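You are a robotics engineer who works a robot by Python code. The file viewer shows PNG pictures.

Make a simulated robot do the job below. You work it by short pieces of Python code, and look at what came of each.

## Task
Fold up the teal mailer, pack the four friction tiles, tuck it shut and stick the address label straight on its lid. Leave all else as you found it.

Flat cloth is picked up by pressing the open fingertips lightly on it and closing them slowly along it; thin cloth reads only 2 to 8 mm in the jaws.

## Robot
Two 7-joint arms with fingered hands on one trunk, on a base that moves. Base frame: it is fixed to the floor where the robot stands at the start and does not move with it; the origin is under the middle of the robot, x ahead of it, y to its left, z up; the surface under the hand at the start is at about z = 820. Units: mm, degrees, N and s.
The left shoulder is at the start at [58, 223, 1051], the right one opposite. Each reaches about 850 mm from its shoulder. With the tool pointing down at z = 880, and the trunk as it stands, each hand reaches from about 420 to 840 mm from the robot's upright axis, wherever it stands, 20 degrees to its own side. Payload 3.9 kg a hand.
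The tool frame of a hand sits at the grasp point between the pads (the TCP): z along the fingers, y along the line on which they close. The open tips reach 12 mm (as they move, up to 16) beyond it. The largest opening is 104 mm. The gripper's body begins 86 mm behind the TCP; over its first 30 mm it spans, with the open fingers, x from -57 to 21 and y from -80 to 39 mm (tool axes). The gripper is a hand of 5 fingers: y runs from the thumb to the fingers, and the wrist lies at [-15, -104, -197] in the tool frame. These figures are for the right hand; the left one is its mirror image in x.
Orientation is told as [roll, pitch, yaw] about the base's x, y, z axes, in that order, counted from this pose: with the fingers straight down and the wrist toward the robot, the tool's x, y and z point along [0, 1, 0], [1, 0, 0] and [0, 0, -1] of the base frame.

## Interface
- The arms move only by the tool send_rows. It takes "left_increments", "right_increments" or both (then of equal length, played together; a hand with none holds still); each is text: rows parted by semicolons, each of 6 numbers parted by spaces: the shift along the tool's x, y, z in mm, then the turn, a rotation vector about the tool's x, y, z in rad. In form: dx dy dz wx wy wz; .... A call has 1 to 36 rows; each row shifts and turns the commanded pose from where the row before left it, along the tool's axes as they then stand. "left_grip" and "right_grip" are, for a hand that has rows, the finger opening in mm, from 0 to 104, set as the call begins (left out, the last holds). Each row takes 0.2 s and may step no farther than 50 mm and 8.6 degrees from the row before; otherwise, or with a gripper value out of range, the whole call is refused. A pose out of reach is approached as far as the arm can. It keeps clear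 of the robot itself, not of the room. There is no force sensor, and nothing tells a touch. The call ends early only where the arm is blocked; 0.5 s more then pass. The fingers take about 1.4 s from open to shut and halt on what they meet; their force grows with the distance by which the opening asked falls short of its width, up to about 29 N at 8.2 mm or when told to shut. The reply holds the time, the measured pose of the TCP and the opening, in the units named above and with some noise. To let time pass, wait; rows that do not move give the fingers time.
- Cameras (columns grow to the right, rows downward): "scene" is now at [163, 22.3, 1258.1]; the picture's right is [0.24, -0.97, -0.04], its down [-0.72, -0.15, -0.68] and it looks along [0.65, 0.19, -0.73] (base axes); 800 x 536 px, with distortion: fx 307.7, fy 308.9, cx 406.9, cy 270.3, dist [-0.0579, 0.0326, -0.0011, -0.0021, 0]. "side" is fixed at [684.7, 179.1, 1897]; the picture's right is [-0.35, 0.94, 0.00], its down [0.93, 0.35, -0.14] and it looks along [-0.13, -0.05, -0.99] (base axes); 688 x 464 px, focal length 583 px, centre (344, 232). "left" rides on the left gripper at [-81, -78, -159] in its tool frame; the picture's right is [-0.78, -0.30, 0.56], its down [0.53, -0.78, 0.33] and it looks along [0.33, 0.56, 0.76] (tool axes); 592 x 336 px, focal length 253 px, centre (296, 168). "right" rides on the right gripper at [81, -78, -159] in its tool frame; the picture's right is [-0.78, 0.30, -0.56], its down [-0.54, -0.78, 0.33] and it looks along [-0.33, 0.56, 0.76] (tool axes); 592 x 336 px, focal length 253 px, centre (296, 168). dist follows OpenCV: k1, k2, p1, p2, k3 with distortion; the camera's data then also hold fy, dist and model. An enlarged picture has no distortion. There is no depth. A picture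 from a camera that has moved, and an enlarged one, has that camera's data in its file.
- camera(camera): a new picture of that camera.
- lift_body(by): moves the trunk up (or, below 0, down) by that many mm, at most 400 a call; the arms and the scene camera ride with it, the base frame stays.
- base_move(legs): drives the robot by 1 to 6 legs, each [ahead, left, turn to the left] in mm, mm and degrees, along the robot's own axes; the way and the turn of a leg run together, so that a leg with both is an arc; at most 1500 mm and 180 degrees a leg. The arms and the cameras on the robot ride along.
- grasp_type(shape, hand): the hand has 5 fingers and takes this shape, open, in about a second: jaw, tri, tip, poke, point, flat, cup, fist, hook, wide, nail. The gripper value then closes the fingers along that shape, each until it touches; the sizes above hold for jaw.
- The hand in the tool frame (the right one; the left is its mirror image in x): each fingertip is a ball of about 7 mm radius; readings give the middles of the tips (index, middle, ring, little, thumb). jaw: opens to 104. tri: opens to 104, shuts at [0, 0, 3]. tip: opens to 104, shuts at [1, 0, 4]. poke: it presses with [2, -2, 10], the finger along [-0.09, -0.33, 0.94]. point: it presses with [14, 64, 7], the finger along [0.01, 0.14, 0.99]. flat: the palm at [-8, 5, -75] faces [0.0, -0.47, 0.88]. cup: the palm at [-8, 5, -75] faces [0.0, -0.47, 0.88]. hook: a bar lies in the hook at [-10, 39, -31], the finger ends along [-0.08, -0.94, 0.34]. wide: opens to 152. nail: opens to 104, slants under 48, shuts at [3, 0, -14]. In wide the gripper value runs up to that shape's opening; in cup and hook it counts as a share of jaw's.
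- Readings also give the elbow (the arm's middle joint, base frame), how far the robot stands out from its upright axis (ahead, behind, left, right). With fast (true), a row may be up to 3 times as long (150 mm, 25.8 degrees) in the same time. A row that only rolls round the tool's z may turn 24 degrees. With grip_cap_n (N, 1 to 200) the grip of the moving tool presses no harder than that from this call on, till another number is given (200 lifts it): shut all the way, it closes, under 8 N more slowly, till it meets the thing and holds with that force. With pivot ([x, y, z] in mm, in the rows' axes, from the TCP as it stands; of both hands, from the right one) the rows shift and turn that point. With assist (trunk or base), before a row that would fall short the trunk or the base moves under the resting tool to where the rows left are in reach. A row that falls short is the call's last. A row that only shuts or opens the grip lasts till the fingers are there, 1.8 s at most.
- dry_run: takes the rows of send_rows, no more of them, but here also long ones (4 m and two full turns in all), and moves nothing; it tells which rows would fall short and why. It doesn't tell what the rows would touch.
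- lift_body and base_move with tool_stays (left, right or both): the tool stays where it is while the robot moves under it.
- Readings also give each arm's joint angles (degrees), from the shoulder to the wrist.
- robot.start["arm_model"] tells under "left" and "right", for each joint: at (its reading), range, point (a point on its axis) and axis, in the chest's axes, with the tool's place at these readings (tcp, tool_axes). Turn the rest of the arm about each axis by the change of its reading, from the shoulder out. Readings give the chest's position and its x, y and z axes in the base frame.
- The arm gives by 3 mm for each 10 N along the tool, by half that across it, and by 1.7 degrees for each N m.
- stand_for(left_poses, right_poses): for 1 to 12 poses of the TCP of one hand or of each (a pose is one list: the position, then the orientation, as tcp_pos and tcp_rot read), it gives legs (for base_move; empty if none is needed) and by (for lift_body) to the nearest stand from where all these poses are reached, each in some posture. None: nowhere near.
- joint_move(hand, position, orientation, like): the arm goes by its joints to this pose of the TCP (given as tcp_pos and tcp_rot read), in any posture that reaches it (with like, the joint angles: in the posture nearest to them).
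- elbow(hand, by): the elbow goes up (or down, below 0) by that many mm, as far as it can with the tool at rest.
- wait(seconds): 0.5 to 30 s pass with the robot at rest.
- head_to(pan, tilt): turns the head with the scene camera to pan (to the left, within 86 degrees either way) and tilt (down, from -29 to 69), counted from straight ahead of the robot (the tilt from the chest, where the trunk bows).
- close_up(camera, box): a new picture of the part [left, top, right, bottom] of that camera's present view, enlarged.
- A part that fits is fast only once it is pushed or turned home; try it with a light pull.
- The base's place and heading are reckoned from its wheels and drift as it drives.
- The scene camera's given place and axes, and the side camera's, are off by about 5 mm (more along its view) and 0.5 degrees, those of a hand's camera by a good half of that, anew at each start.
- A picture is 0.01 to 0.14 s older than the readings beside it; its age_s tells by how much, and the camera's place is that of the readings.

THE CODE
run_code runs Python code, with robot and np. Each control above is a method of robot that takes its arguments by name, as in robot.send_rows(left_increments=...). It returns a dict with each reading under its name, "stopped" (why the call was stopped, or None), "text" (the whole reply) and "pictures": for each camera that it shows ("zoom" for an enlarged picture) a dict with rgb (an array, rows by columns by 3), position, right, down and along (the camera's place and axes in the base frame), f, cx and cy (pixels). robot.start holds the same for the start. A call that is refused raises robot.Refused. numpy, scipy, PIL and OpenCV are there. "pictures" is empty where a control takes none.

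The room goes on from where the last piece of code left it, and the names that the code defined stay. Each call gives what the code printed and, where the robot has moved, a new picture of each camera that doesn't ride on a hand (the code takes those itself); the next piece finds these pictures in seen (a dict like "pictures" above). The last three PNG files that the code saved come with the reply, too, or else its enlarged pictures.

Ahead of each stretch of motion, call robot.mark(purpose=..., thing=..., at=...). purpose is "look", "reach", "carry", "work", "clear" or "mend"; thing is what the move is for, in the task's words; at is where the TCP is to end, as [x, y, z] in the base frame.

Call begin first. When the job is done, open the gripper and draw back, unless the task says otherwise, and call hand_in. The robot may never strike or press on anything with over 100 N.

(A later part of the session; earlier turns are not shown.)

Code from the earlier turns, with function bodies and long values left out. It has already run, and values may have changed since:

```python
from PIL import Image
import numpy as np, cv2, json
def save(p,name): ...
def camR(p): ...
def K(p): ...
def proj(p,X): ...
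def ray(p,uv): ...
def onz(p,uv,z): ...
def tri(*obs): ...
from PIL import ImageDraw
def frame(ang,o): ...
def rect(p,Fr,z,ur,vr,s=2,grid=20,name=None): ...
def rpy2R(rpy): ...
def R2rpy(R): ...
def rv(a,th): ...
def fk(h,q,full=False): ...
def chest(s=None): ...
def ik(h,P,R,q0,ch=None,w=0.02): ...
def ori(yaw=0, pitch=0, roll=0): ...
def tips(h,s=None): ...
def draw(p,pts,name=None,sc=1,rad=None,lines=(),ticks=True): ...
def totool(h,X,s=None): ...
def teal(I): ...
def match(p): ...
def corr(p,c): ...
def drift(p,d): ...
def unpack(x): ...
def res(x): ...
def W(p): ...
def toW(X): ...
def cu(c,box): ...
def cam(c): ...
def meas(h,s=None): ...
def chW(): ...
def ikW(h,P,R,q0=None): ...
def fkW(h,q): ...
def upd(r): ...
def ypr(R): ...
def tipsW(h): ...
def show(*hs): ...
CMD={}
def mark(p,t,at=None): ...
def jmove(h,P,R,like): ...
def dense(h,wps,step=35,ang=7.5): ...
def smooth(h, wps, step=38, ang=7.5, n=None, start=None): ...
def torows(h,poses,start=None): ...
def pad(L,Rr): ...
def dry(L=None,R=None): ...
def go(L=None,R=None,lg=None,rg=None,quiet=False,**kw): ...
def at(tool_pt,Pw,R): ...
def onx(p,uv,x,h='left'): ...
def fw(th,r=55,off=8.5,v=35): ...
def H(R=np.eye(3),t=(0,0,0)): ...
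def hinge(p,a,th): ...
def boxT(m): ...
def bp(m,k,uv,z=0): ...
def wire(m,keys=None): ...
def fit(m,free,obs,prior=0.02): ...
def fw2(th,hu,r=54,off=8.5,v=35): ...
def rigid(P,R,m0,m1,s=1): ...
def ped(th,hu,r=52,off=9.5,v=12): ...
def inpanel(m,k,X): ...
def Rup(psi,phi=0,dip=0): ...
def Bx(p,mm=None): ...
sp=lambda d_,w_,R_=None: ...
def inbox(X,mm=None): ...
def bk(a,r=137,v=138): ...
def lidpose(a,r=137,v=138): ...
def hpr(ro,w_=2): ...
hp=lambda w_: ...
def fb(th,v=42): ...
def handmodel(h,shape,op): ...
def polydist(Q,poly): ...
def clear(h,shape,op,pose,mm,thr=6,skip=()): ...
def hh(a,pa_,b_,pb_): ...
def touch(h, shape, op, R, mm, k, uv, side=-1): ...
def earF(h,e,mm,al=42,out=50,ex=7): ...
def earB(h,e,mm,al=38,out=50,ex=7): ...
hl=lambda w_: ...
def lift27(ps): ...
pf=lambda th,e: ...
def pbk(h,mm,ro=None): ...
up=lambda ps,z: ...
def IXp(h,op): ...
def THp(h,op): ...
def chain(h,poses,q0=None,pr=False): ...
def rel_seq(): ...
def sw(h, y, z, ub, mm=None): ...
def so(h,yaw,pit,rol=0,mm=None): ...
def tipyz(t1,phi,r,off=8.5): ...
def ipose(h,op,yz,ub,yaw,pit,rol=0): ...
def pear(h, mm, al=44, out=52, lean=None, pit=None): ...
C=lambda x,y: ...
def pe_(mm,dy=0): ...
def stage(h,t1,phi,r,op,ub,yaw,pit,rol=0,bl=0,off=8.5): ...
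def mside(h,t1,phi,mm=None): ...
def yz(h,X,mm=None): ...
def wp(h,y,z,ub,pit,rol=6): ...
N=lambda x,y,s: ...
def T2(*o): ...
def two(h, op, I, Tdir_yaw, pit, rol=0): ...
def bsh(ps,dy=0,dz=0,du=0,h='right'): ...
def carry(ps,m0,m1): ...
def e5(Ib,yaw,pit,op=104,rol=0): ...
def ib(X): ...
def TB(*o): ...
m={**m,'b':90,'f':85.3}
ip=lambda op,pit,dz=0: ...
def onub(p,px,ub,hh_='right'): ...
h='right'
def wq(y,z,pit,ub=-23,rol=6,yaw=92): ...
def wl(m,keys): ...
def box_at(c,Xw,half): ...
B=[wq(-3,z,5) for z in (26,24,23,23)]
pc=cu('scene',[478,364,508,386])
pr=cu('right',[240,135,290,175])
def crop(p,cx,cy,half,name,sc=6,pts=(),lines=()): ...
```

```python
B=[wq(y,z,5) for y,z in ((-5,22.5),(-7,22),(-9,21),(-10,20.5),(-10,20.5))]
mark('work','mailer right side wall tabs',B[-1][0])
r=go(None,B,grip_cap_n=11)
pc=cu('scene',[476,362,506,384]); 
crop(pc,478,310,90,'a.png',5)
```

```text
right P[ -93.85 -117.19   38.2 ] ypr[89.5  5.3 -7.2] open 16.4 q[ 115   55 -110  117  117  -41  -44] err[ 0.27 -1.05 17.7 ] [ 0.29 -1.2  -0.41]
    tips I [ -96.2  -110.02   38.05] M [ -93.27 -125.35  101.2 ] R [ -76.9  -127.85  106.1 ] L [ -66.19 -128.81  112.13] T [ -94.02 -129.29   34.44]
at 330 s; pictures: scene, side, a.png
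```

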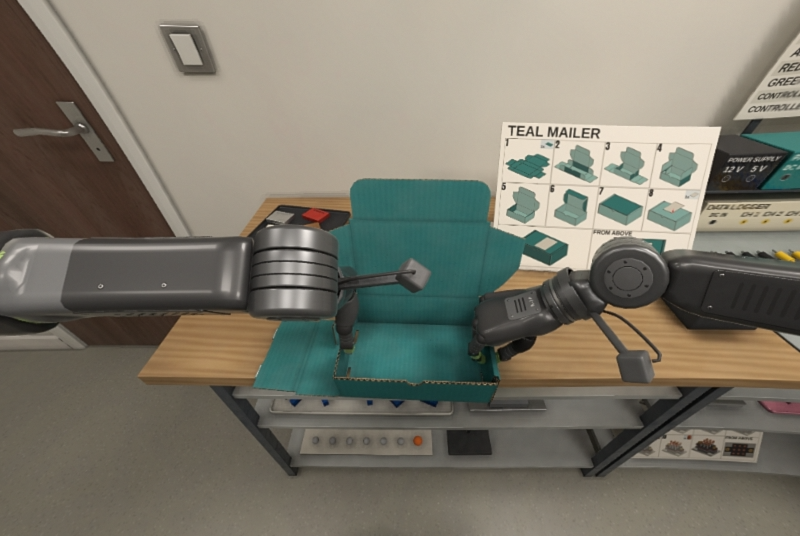

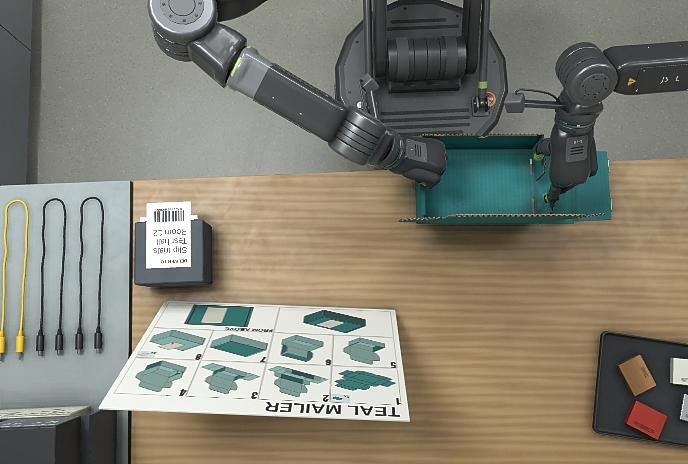

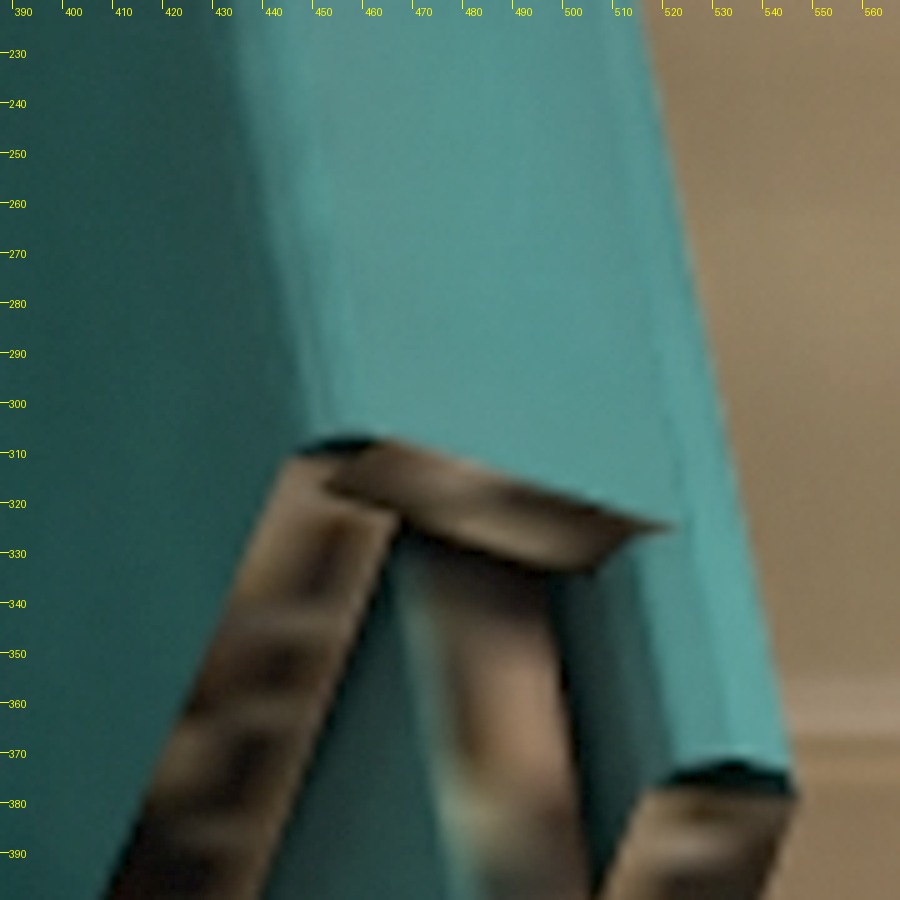

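```python
import os,glob
print(os.getcwd(), sorted(os.listdir('.'))[-40:])
```

```text
/workdir/runs/start0 ['.link', '.mark', '.new', '.shown', 'a.png', 'b.png', 'c.png', 'now.json', 'pics', 'printed.txt']
at 330 s; pictures: none, as the robot has not moved
```

```python
def old(n): return {'rgb':np.asarray(Image.open(f'pics/{n}_zoom.png').convert('RGB'))}
ims=[crop(old(506),570,300,60,'t.png',4),crop(old(522),548,295,60,'t.png',4),crop(old(530),535,290,60,'t.png',4),crop(old(534),458,280,60,'t.png',4)]
I=Image.new('RGB',(960,960))
for i,im in enumerate(ims): I.paste(im,((i%2)*480,(i//2)*480))
I.save('a.png')
ims=[crop(old(506),292,245,40,'t.png',6),crop(old(522),288,240,40,'t.png',6),crop(old(530),265,235,40,'t.png',6),crop(old(526),282,238,40,'t.png',6)]
I=Image.new('RGB',(960,960))
for i,im in enumerate(ims): I.paste(im,((i%2)*480,(i//2)*480))
I.save('b.png'); os.remove('t.png')
```

```text
at 330 s; pictures: a.png, b.png
```

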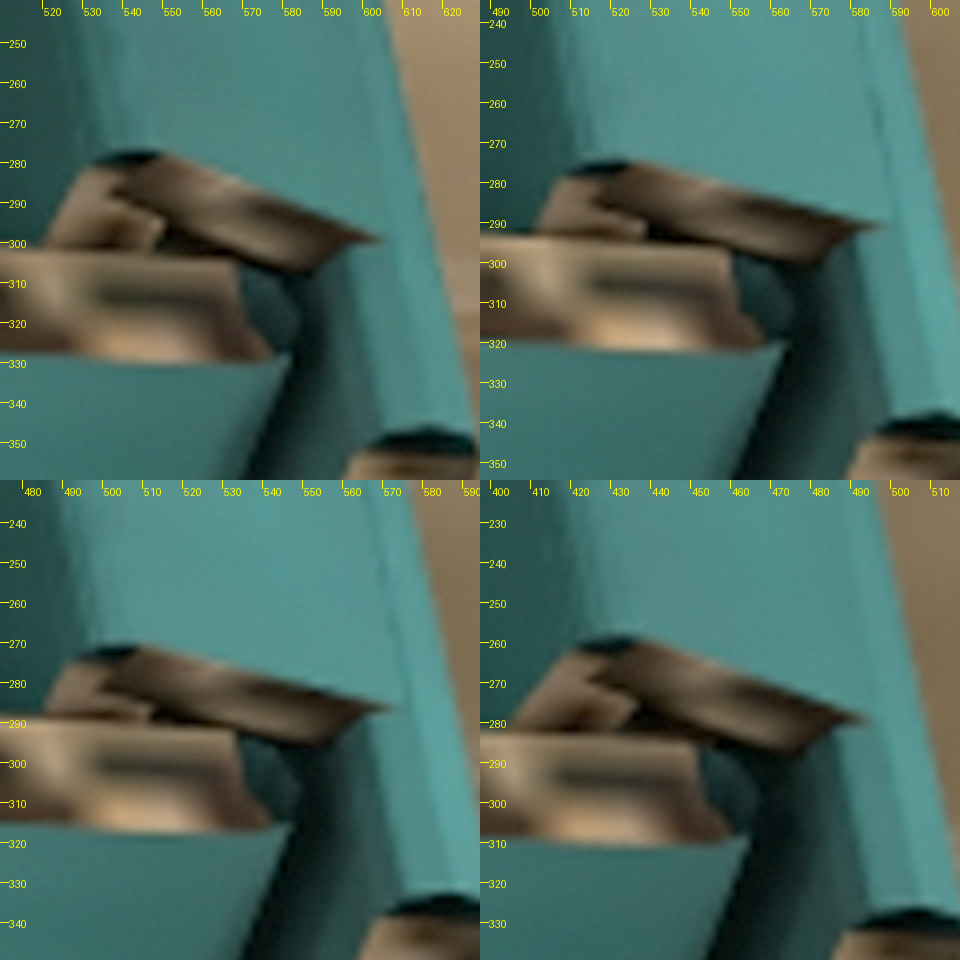

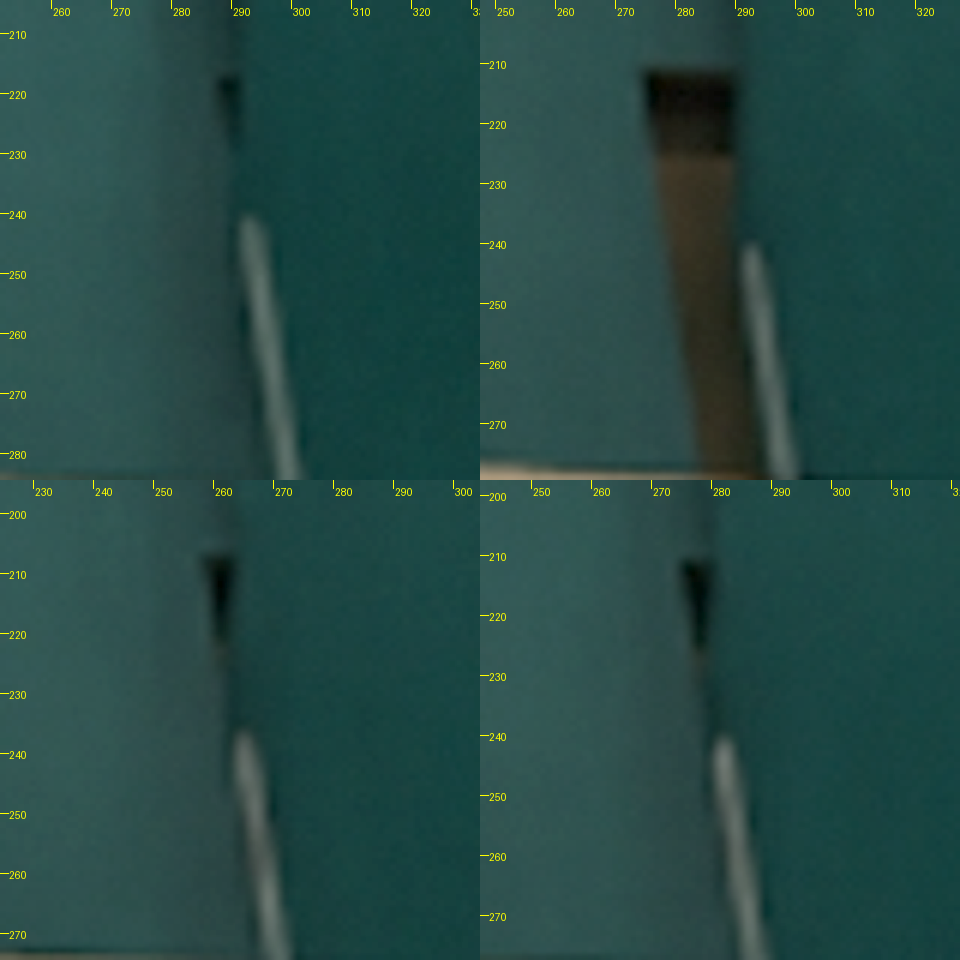

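```python
B=[wq(y,z,5) for y,z in ((-9,22),(-8.5,24),(-8,24.5),(-8,24.5),(-8,24.5),(-8,24.5))]
r=go(None,B,rg=26,grip_cap_n=11)
def insp(box=[476,362,506,384]):
    global pc
    pc=cu('scene',box); a=np.asarray(pc['rgb']).astype(float); I=Image.fromarray((255*(a/255)**0.7).astype(np.uint8)).crop((160,170,600,420)).resize((1320,750),Image.BICUBIC); d=ImageDraw.Draw(I)
    for x in range(160,600,20): d.line([((x-160+.5)*3,0),((x-160+.5)*3,6)],fill=(255,255,0)); d.text(((x-160)*3+3,5),str(x),fill=(255,255,0))
    for y in range(180,420,20): d.line([(0,(y-170+.5)*3),(6,(y-170+.5)*3)],fill=(255,255,0)); d.text((8,(y-170)*3-4),str(y),fill=(255,255,0))
    I.save('a.png')
insp()
```

```text
right P[ -92.7 -115.5   29.7] ypr[90.1  4.5 -6.7] open 25.5 q[ 115   55 -111  117  116  -41  -44] err[1.49 2.64 5.2 ] [-0.5  -0.7   0.24]
    tips I [-92.6  -96.67  27.46] M [ -89.04 -122.87   76.21] R [ -75.31 -126.26   90.29] L [ -62.98 -128.5    94.89] T [ -92.5  -136.69   24.92]
at 332 s; pictures: scene, side, a.png
```

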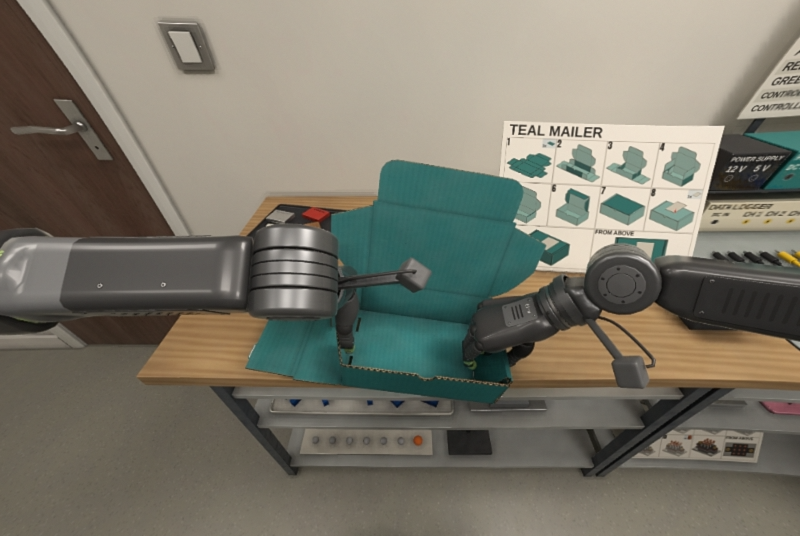

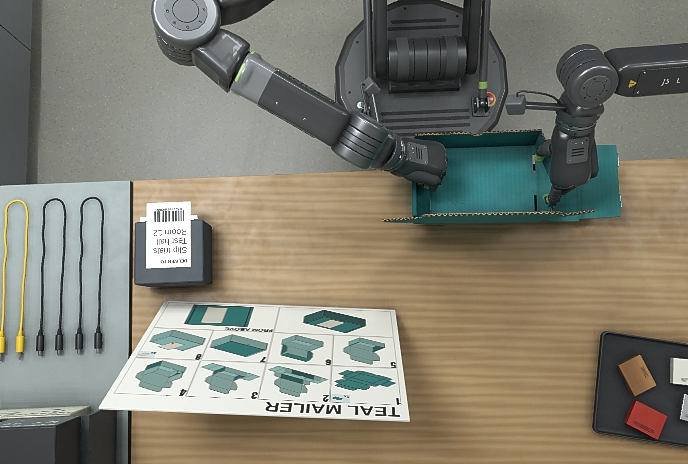

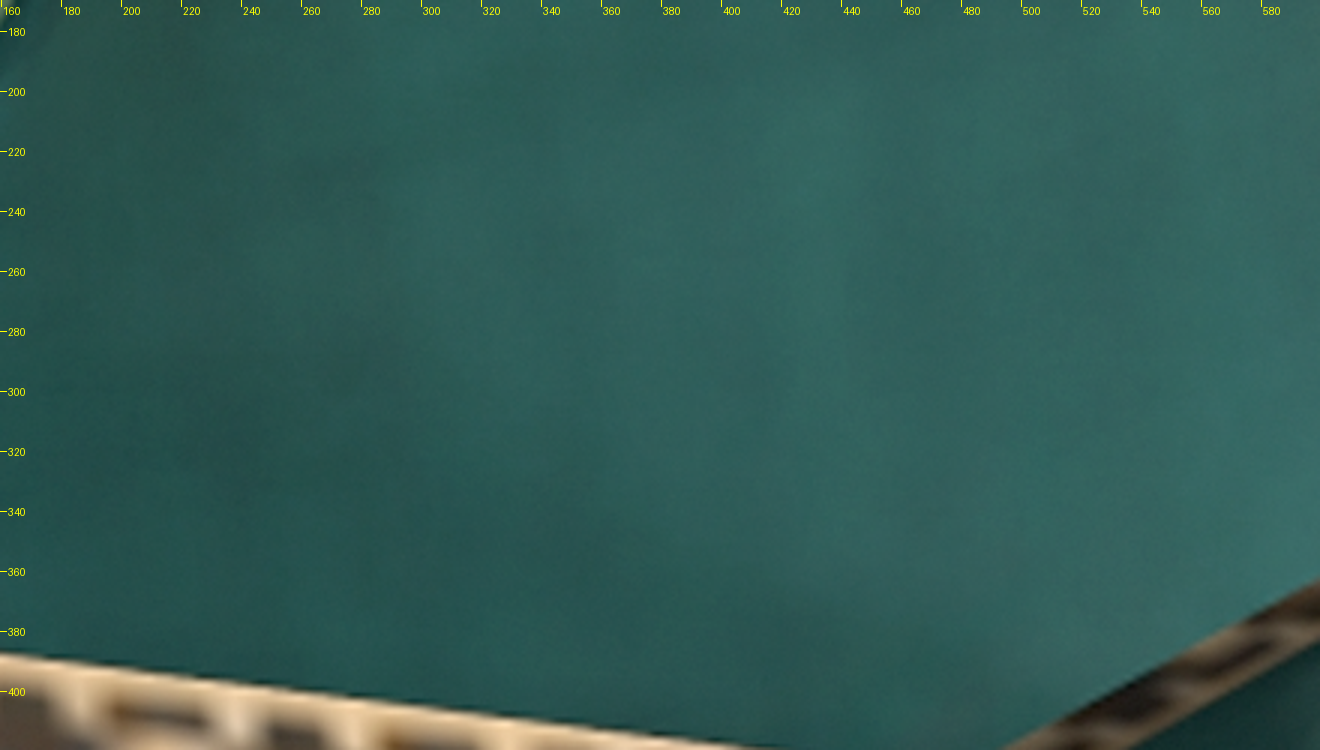

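```python
show()
ps=cu('side',[375,105,635,250]); pc=cu('scene',[240,270,560,420]); pr=cam('right'); pq=cu('scene',[440,310,550,410])
draw(pr,[],'a.png',sc=1.5)
draw(pc,[],'b.png',sc=1.3); draw(pq,[],'c.png',sc=1.2)
```

```text
left P[-61.71  91.89  77.6 ] ypr[ 6.6 -0.2 -0. ] open 56.7 q[109  36 -91 124  62 -92  94] err[-1.62  1.52  1.97] [ 0.01 -0.1  -0.  ]
    tips I [-26.33  95.69  73.68] M [-67.21 100.02 125.32] R [-70.81 116.51 132.12] L [-73.43 126.28 139.13] T [-98.29  87.76  74.43]
right P[ -92.7 -115.5   29.7] ypr[90.1  4.5 -6.7] open 25.5 q[ 115   55 -111  117  116  -41  -44] err[1.49 2.64 5.2 ] [-0.5  -0.7   0.24]
    tips I [-92.6  -96.67  27.46] M [ -89.04 -122.87   76.21] R [ -75.31 -126.26   90.29] L [ -62.98 -128.5    94.89] T [ -92.5  -136.69   24.92]
at 332 s; pictures: a.png, b.png, c.png
```

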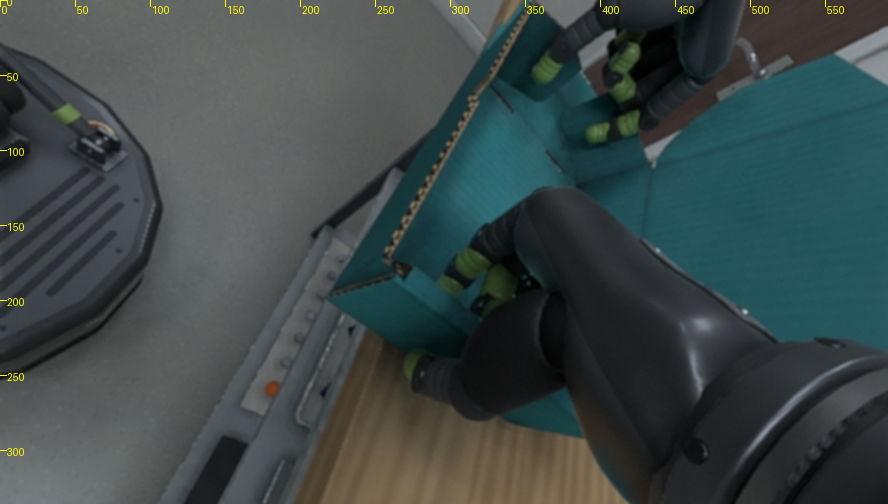

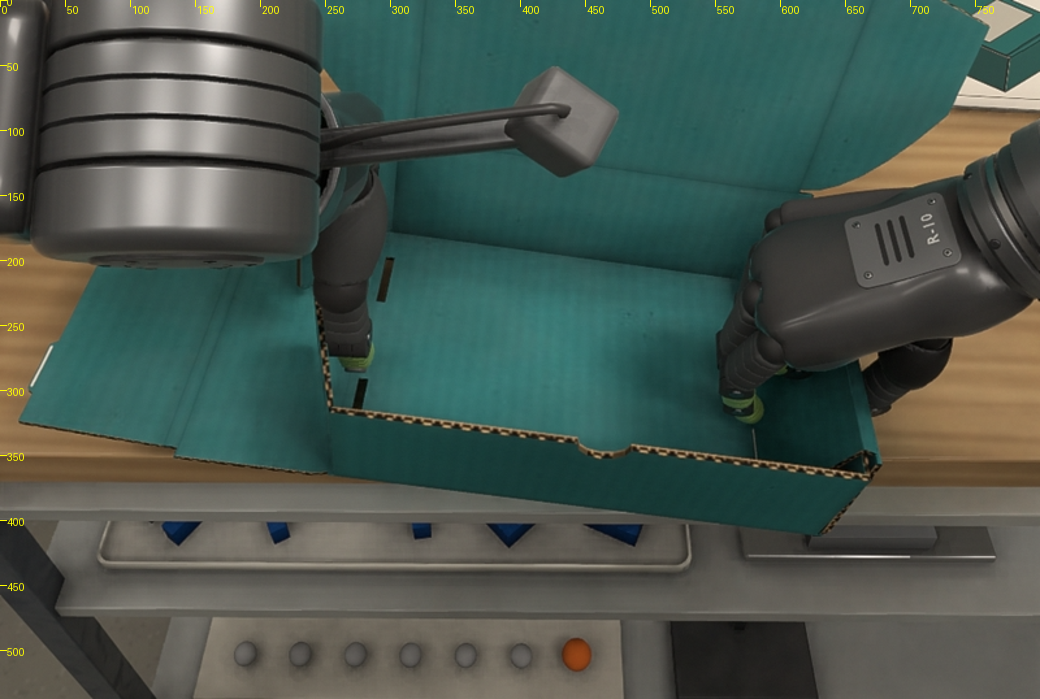

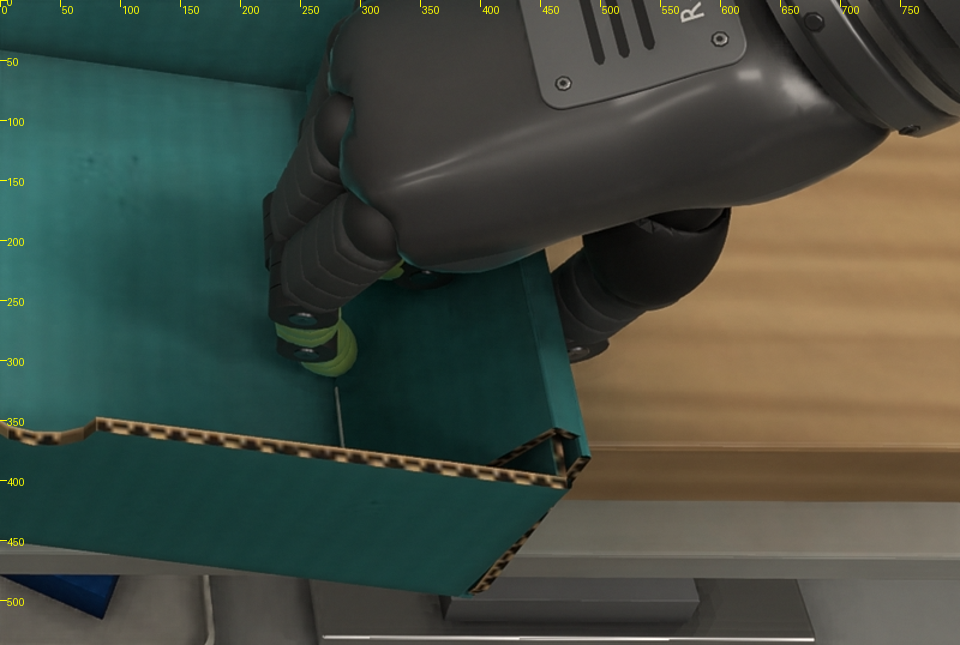

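```python
B=[wq(y,z,p) for y,z,p in ((-9,29,4),(-10,30,3),(-10,31,3),(-10,32,3),(-10,36,3),(-10,42,4),(-9,48,5),(-8,53,7),(-8,56,9),(-8,56,9))]
mark('mend','mailer',B[-1][0])
r=go(None,B,rg=38,grip_cap_n=11)
ps=cu('side',[385,105,625,250]); pc=cu('scene',[320,280,530,420])
draw(ps,[],'a.png',sc=1.5,lines=wire(m,['base','l3'])); draw(pc,[],'b.png',sc=1.3)
```

```text
right P[ -94.53 -118.31   55.8 ] ypr[89.9  9.  -6.1] open 39.1 q[ 114   58 -106  116  122  -43  -47] err[-0.34 -0.17 -0.2 ] [-0.   -0.1   0.08]
    tips I [-94.58 -91.24  56.21] M [ -90.83 -128.59  102.74] R [ -76.08 -133.24  112.77] L [ -65.2  -135.88  121.67] T [ -94.1  -145.01   47.96]
at 334 s; pictures: scene, side, a.png, b.png
```

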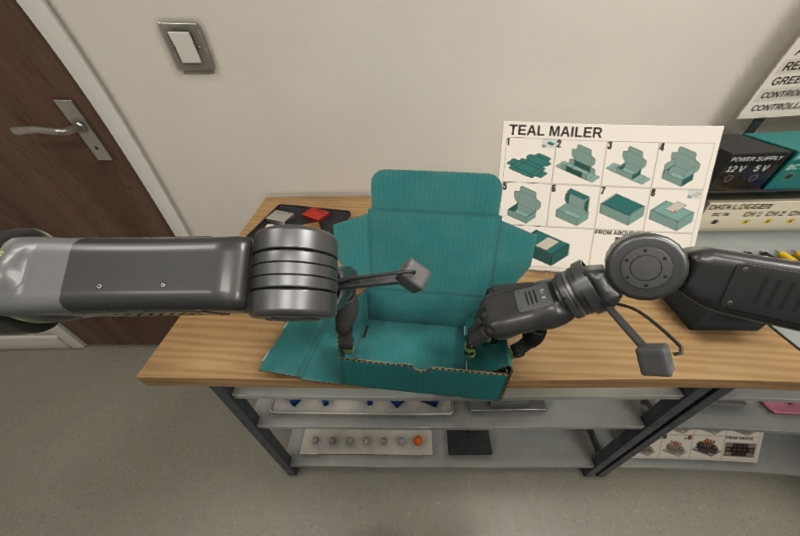

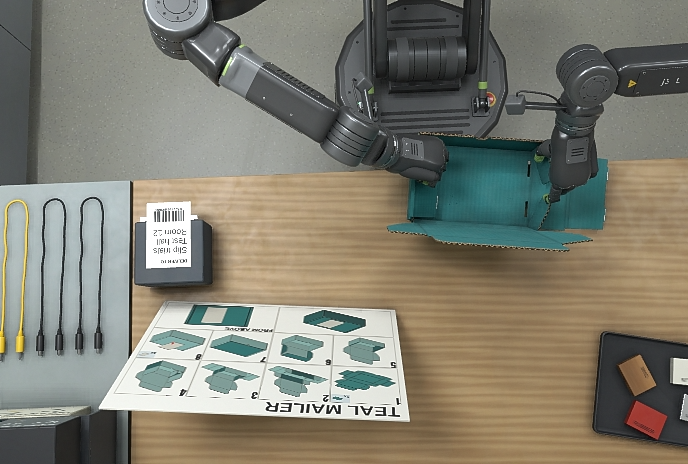

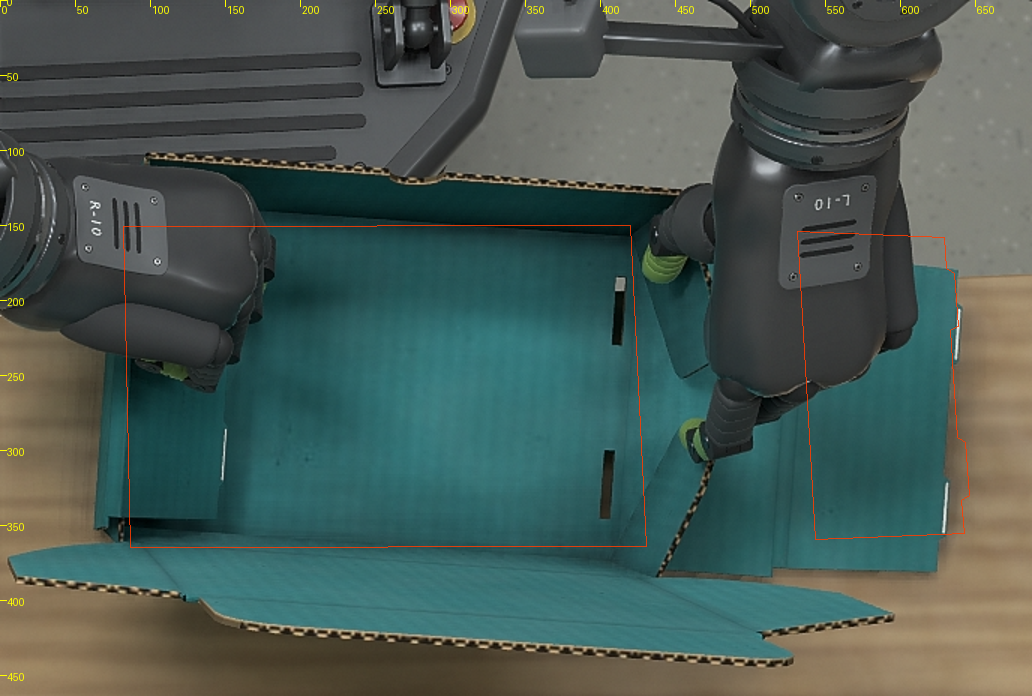

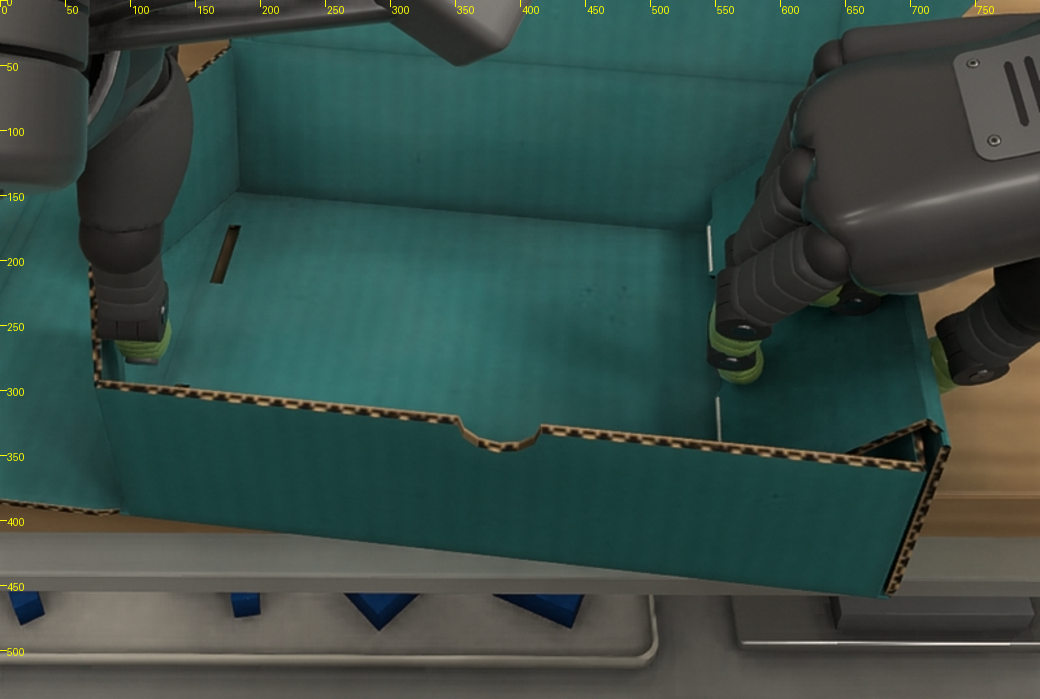

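```python
a=1.5;b=1.3
obs=[(ps,'l3',(-66.5,251.5),np.array([958,270])/a),(ps,'l3',(66.5,251.5),np.array([936,572])/a),(ps,'l1',(73,180.5),np.array([771,577])/a),
(ps,'f',(-139,-110),np.array([145,156])/a),(ps,'r1',(73,-112.5),np.array([95,529])/a),
(ps,'base',(-52,106.5),np.array([620,278])/a),(ps,'base',(52,106.5),np.array([606,518])/a),(ps,'ebl',(134,152),np.array([698,506])/a),
(pc,'f',(-139,110),np.array([96,383])/b),(pc,'f',(-139,-110),np.array([922,467])/b),(pc,'b',(140,110),np.array([229,41])/b),(pc,'base',(52,106.5),np.array([235,226])/b),
(pc,'r1',(-73,-180.5),np.array([946,447])/b),(pc,'r1',(-73,-112.5),np.array([891,595])/b),(pc,'base',(-72,112.5),np.array([120,512])/b)]
obs=[o for o in obs if o[1]!='ebl']
m3=fit({**m,'v':-22,'yaw':-7,'b':83,'f':83,'pit':6,'w':8},['u','v','w','yaw','pit','rol','f','b','r1','l1'],obs)
for p,nm,sc in ((ps,'a.png',1.5),(pc,'b.png',1.3)):
    draw(p,[],nm,sc=sc,lines=wire({**m3,'efl':75,'ebl':66},['base','f','b','efl','ebl','l3','lid','t','r1']))
show()
```

```text
{'u': -66.5, 'v': -23.9, 'w': 13.9, 'yaw': -6.3, 'pit': 7.8, 'rol': -0.4, 'f': 84.0, 'b': 87.4, 'r1': 87.2, 'l1': 0.3} res [0.92 0.73 0.27 1.23 1.49 0.44 0.74 0.52 0.96 0.16 0.54 0.28 1.54 1.01]
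left P[-61.64  90.78  76.6 ] ypr[ 6.7 -0.4  0.1] open 57.0 q[109  36 -91 124  62 -92  94] err[-1.54  0.4   0.97] [0.09 0.11 0.1 ]
    tips I [-26.36  94.43  71.55] M [-66.98  98.83 124.35] R [-70.58 115.31 131.19] L [-73.19 125.06 138.22] T [-98.22  86.59  73.56]
right P[ -94.53 -118.31   55.8 ] ypr[89.9  9.  -6.1] open 39.1 q[ 114   58 -106  116  122  -43  -47] err[-0.34 -0.17 -0.2 ] [-0.   -0.1   0.08]
    tips I [-94.58 -91.24  56.21] M [ -90.83 -128.59  102.74] R [ -76.08 -133.24  112.77] L [ -65.2  -135.88  121.67] T [ -94.1  -145.01   47.96]
at 334 s; pictures: a.png, b.png
```

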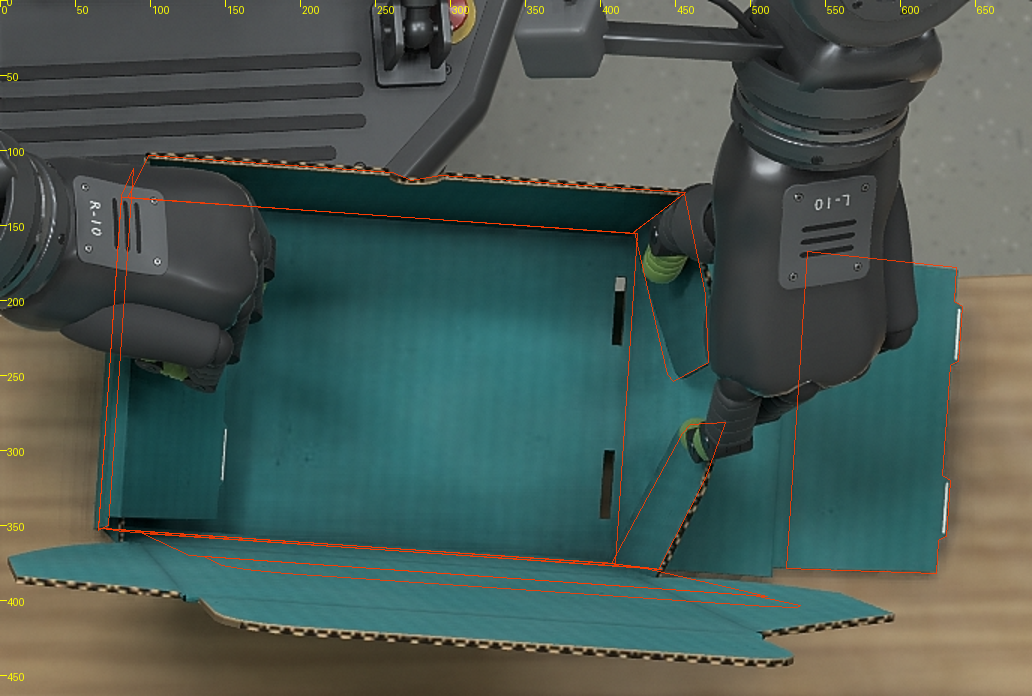

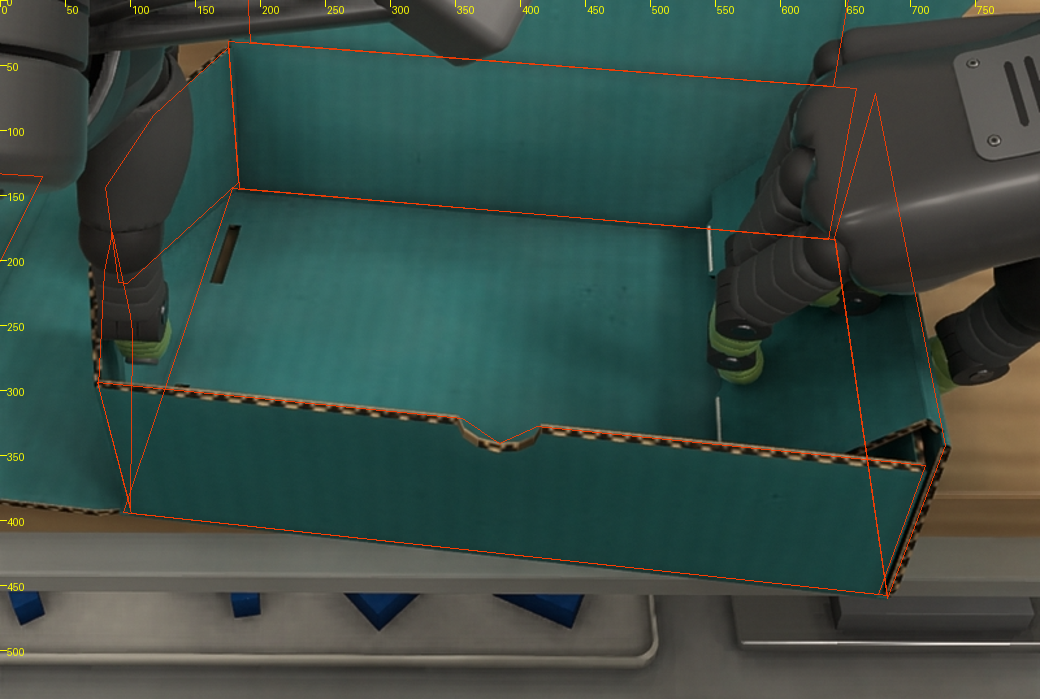

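```python
pr0=CMD['right']; pl0=CMD['left']
R=[(pr0[0]+np.array([-0.25*z,0,-z]),pr0[1]) for z in (3,7,11,14,16,17,17)]
L=[(pl0[0]+np.array([0,0,z]),pl0[1]) for z in (5,11,15,16,16,16,16)]
mark('mend','mailer',R[-1][0])
r=go(L,R,grip_cap_n=3)
ps=cu('side',[385,105,625,250]); pc=cu('scene',[320,280,530,420]); pl=cam('left')
mm={**m,'u':-70,'v':-24,'yaw':-6.3,'efl':75,'ebl':66,'f':83,'b':84}
draw(ps,[],'a.png',sc=1.5,lines=wire(mm,['base','l3','f','efl','ebl'])); draw(pc,[],'b.png',sc=1.3,lines=wire(mm,['base','f','b','r1'])); draw(pl,[],'c.png',sc=1.5,lines=wire(mm,['efl','ebl']))
```

```text
left P[-62.    91.47  93.5 ] ypr[ 6.7 -0.4  0.1] open 56.9 q[110  36 -89 124  65 -94  93] err[-1.9   1.1   1.87] [0.09 0.11 0.1 ]
    tips I [-26.72  95.12  88.45] M [-67.34  99.52 141.25] R [-70.94 116.   148.09] L [-73.55 125.75 155.12] T [-98.58  87.28  90.46]
right P[ -97.35 -117.02   39.6 ] ypr[89.9  8.9 -6.1] open 37.0 q[ 114   58 -109  117  121  -40  -48] err[1.09 1.12 0.6 ] [-0.1  -0.1   0.08]
    tips I [-96.51 -91.84  39.76] M [ -93.26 -128.16   87.47] R [ -78.68 -133.24   97.11] L [ -68.31 -135.24  103.32] T [ -97.19 -143.09   33.5 ]
at 336 s; pictures: scene, side, a.png, b.png, c.png
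```

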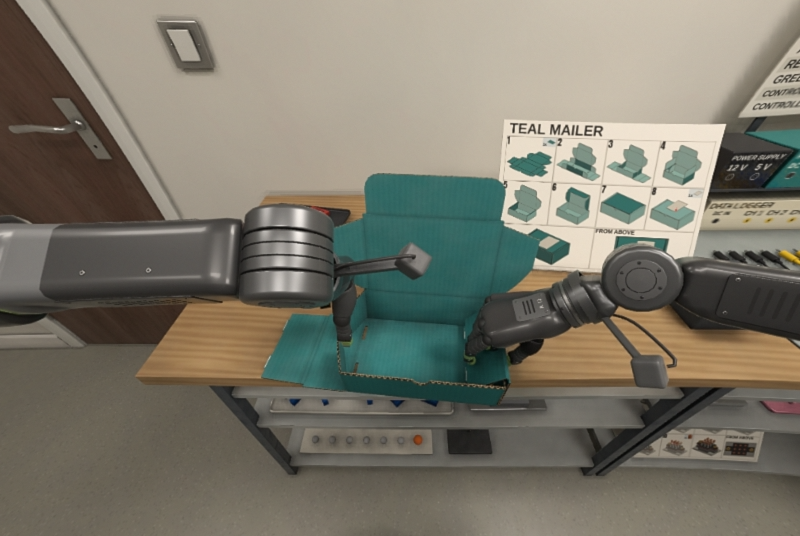

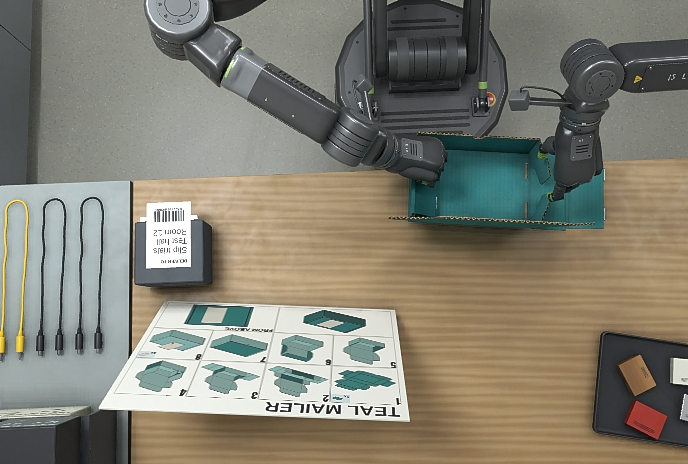

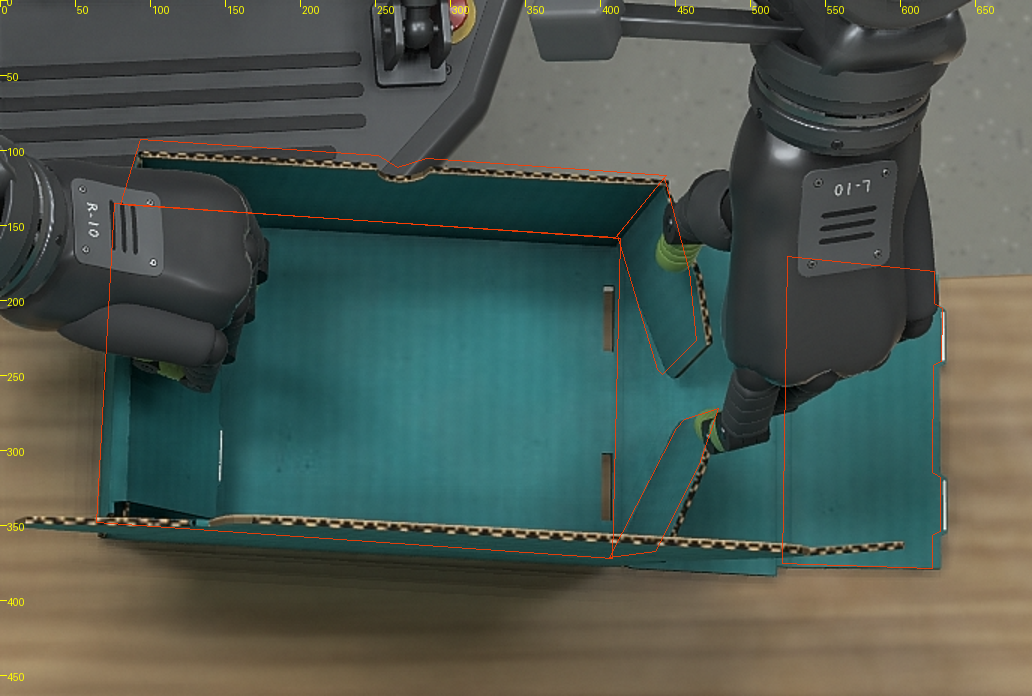

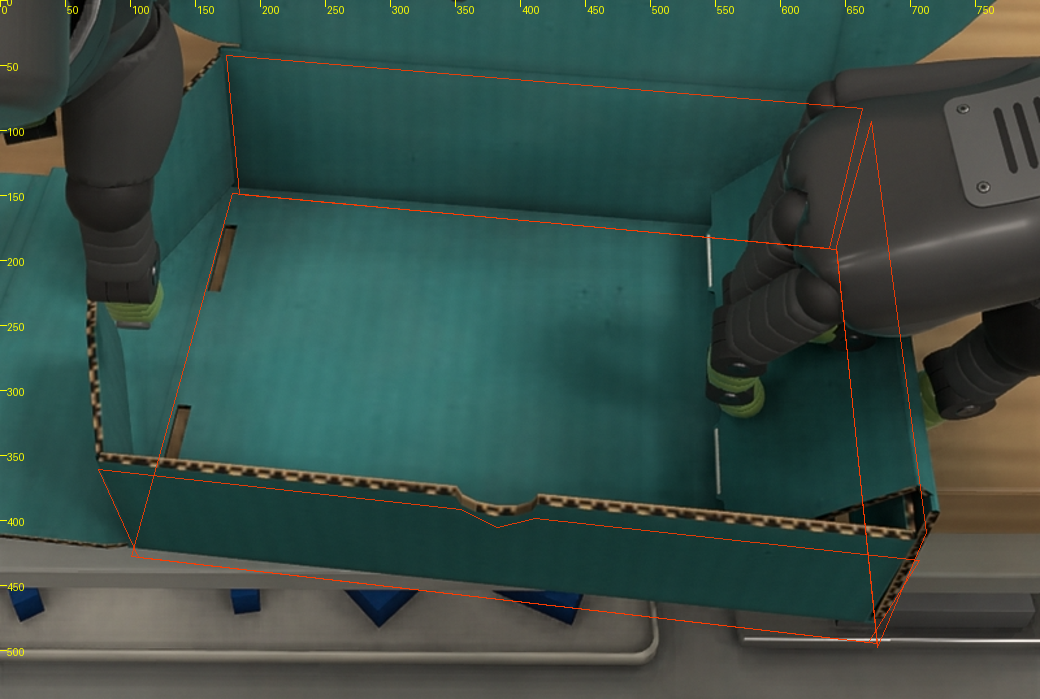

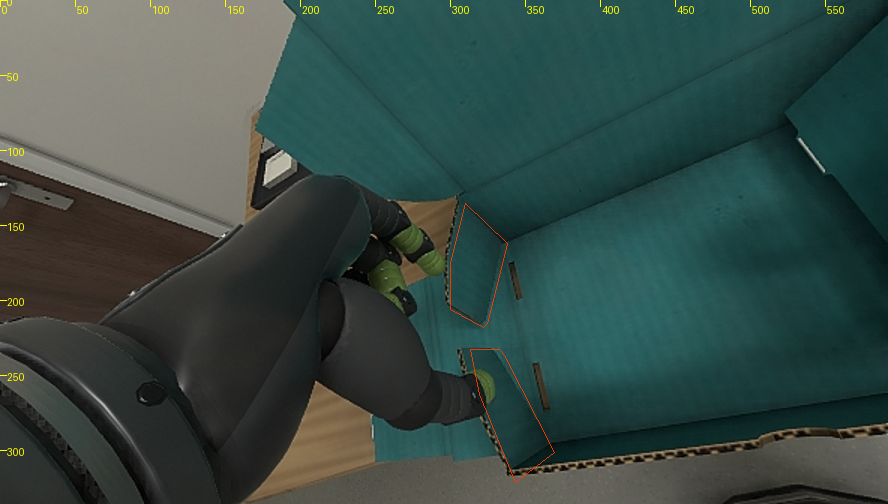

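```python
a=1.5;b=1.3
obs=[(ps,'l3',(66.5,251.5),np.array([940,569])/a),(ps,'l1',(73,180.5),np.array([777,575])/a),
(ps,'f',(-139,-110),np.array([138,154])/a),(ps,'f',(-139,110),np.array([665,182])/a),(ps,'r1',(73,-112.5),np.array([100,537])/a),
(ps,'base',(-52,106.5),np.array([608,286])/a),(ps,'base',(52,106.5),np.array([607,520])/a),(ps,'efl',(-121,178),np.array([709,345])/a),(ps,'efl',(-79,178),np.array([675,377])/a),(ps,'ebl',(134,152),np.array([707,450])/a),
(pc,'f',(-139,110),np.array([99,457])/b),(pc,'f',(-139,-110),np.array([914,534])/b),(pc,'b',(140,110),np.array([222,46])/b),(pc,'base',(52,106.5),np.array([230,226])/b),
(pc,'r1',(-73,-180.5),np.array([935,513])/b),(pc,'r1',(-73,-112.5),np.array([874,620])/b),(pc,'base',(-72,112.5),np.array([130,546])/b),
(pl,'ebl',(121,178),np.array([447,318])/a),(pl,'efl',(-121,178),np.array([460,349])/a),(pl,'ebl',(137,110),np.array([460,198])/a),(pl,'efl',(-137,110),np.array([510,472])/a)]
m3=fit({**m,'u':-67,'v':-22,'yaw':-5.3,'b':83,'f':83,'efl':68,'ebl':62},['u','v','yaw','f','b','r1','efl','ebl'],obs)
for p,nm,sc in ((ps,'a.png',1.5),(pl,'b.png',1.5)):
    draw(p,[],nm,sc=sc,lines=wire(m3,['base','f','b','efl','ebl','l3','r1']))
for al in (25,30,35):
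  for ang in (m3['f'],88.5):
    mm={**m3,'f':ang,'b':ang}; A=bp(mm,'efl',(-137+al*3/42,110+al)); B=bp(mm,'ebl',(137-al*3/42,110+al)); print(al,ang,A,B,np.linalg.norm(A-B))
```

```text
{'u': -65.3, 'v': -22.6, 'yaw': -5.3, 'f': 83.6, 'b': 85.5, 'r1': 86.9, 'efl': 71.2, 'ebl': 65.3} res [0.48 0.57 1.29 1.02 1.87 0.59 0.56 0.58 0.91 5.89 0.3  0.18 2.68 1.74 0.41 1.6  0.8  5.57 1.1  3.91 1.76]
25 83.6 [-109.69  100.08   66.46] [ 2.06 92.12 66.35] 112.02850722176638
25 88.5 [-104.18   99.57   64.81] [-3.44 92.63 64.79] 100.97476379550494
30 83.6 [-104.81  101.25   66.63] [-2.28 94.62 66.5 ] 102.74547510582481
30 88.5 [-99.31 100.74  64.58] [-7.78 95.13 64.55] 91.70003149919731
35 83.6 [-99.94 102.41  66.8 ] [-6.62 97.12 66.65] 93.46778862477937
35 88.5 [-94.44 101.9   64.35] [-12.12  97.63  64.31] 82.43180461231151
at 336 s; pictures: a.png, b.png
```

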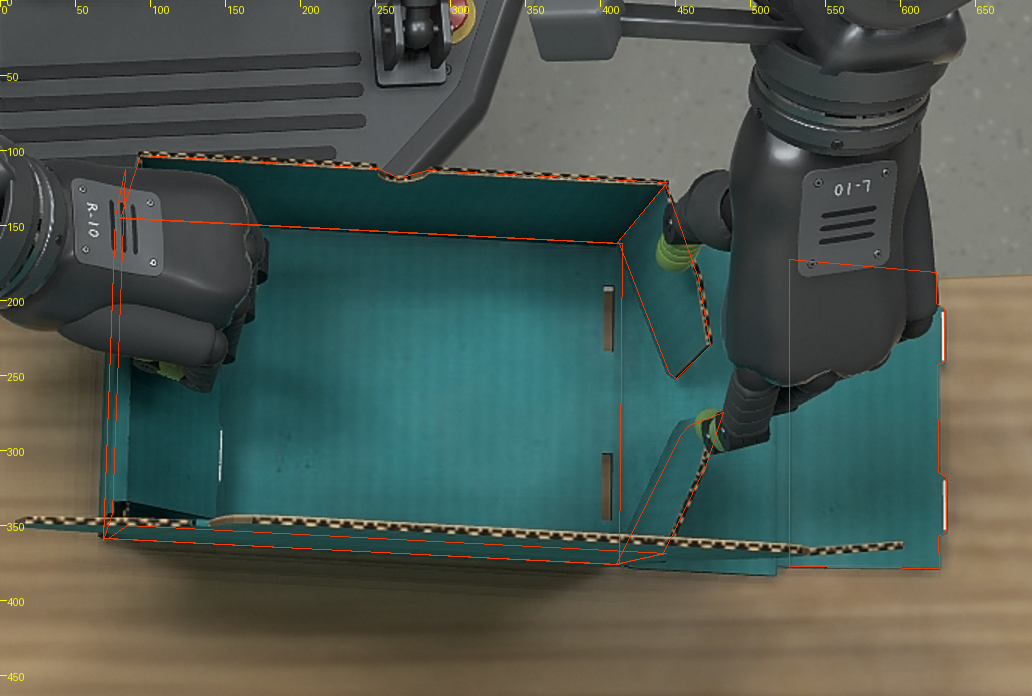

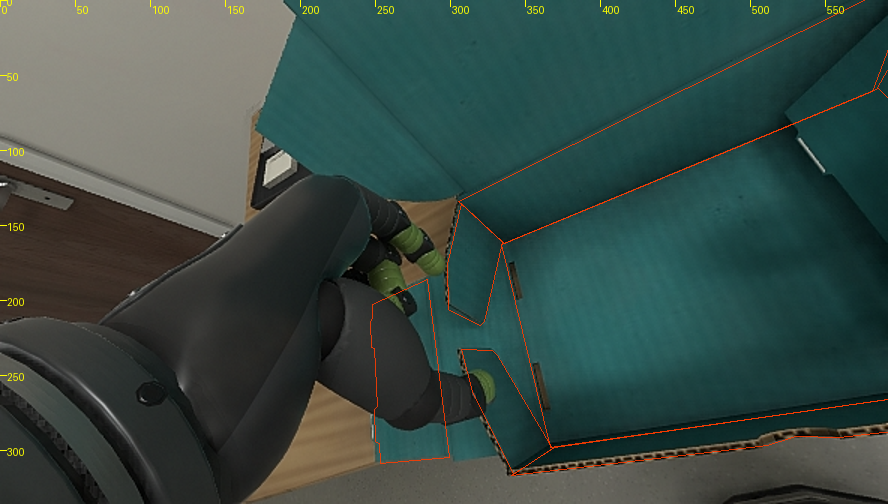

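```python
m.update({k:m3[k] for k in ('u','v','yaw','f','efl','ebl')}); m['b']=84; m['lid']=-2
def earpose(ang,al=33,dz=0,mm=None):
    mm={**(mm or m),'f':ang,'b':ang}; A=bp(mm,'efl',(-137+al*3/42,110+al)); B=bp(mm,'ebl',(137-al*3/42,110+al))
    d=B-A; L_=np.linalg.norm(d); yaw=np.degrees(np.arctan2(d[1],d[0])); op=(L_-15)/103*104
    R=ori(yaw,0,0); mid=(IXp('left',op)+THp('left',op))/2
    return at(mid,(A+B)/2+[0,0,7+dz],R),op
(p1,op1),(p2,op2)=earpose(83.8,dz=4),earpose(88.5)
print(p1[0],op1,p2[0],op2,IXp('left',op1),THp('left',op1))
pl0=CMD['left']
L=[((pl0[0]*(1-t)+p1[0]*t)+[0,0,(1-t)*t*20],ori(6.7+(np.degrees(np.arctan2(p1[1][1,1],p1[1][0,1]))-6.7)*t,0,0)) for t in (0.3,0.6,0.85,1,1)]
print(dry(L,None))
mark('reach','mailer left ears',p1[0])
r=go(L,None,lg=round(op1),grip_cap_n=3)
pl=cu('left',[260,110,370,300]); pc=cu('scene',[315,305,385,390]); ps=cu('side',[520,130,590,225])
T_=tipsW('left'); print(T_)
draw(pl,[],'a.png',sc=1.5,lines=wire(m,['efl','ebl'])); draw(pc,[],'b.png',lines=wire(m,['efl','ebl'])); draw(ps,[],'c.png',lines=wire(m,['efl','ebl']))
```

```text
[-52.67  99.39  80.04] 82.51362237852929 [-52.69  99.34  73.98] 71.82884223655124 [-0.79 47.46  2.71] [  0.   -48.86   2.21]
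every row is in reach
left fingertips at the last pose, as now bent (base frame): [[371.0, 456.0, 897.0], [331.0, 451.0, 949.0], [323.0, 465.0, 957.0], [319.0, 475.0, 964.0], [303.0, 432.0, 899.0]]
left P[-53.99 101.23  81.7 ] ypr[-3.4 -0.2  0.3] open 81.4 q[108  41 -89 124  62 -85  81] err[-1.32  1.85  1.66] [0.31 0.18 0.03]
    tips I [-5.92 97.9  77.63] M [-58.01 109.94 129.46] R [-58.69 126.77 136.35] L [-59.57 136.8  143.41] T [-103.81  104.21   78.67]
[[  -5.92   97.9    77.63]
 [ -58.01  109.94  129.46]
 [ -58.69  126.77  136.35]
 [ -59.57  136.8   143.41]
 [-103.81  104.21   78.67]]
at 337 s; pictures: scene, side, a.png, b.png, c.png
```

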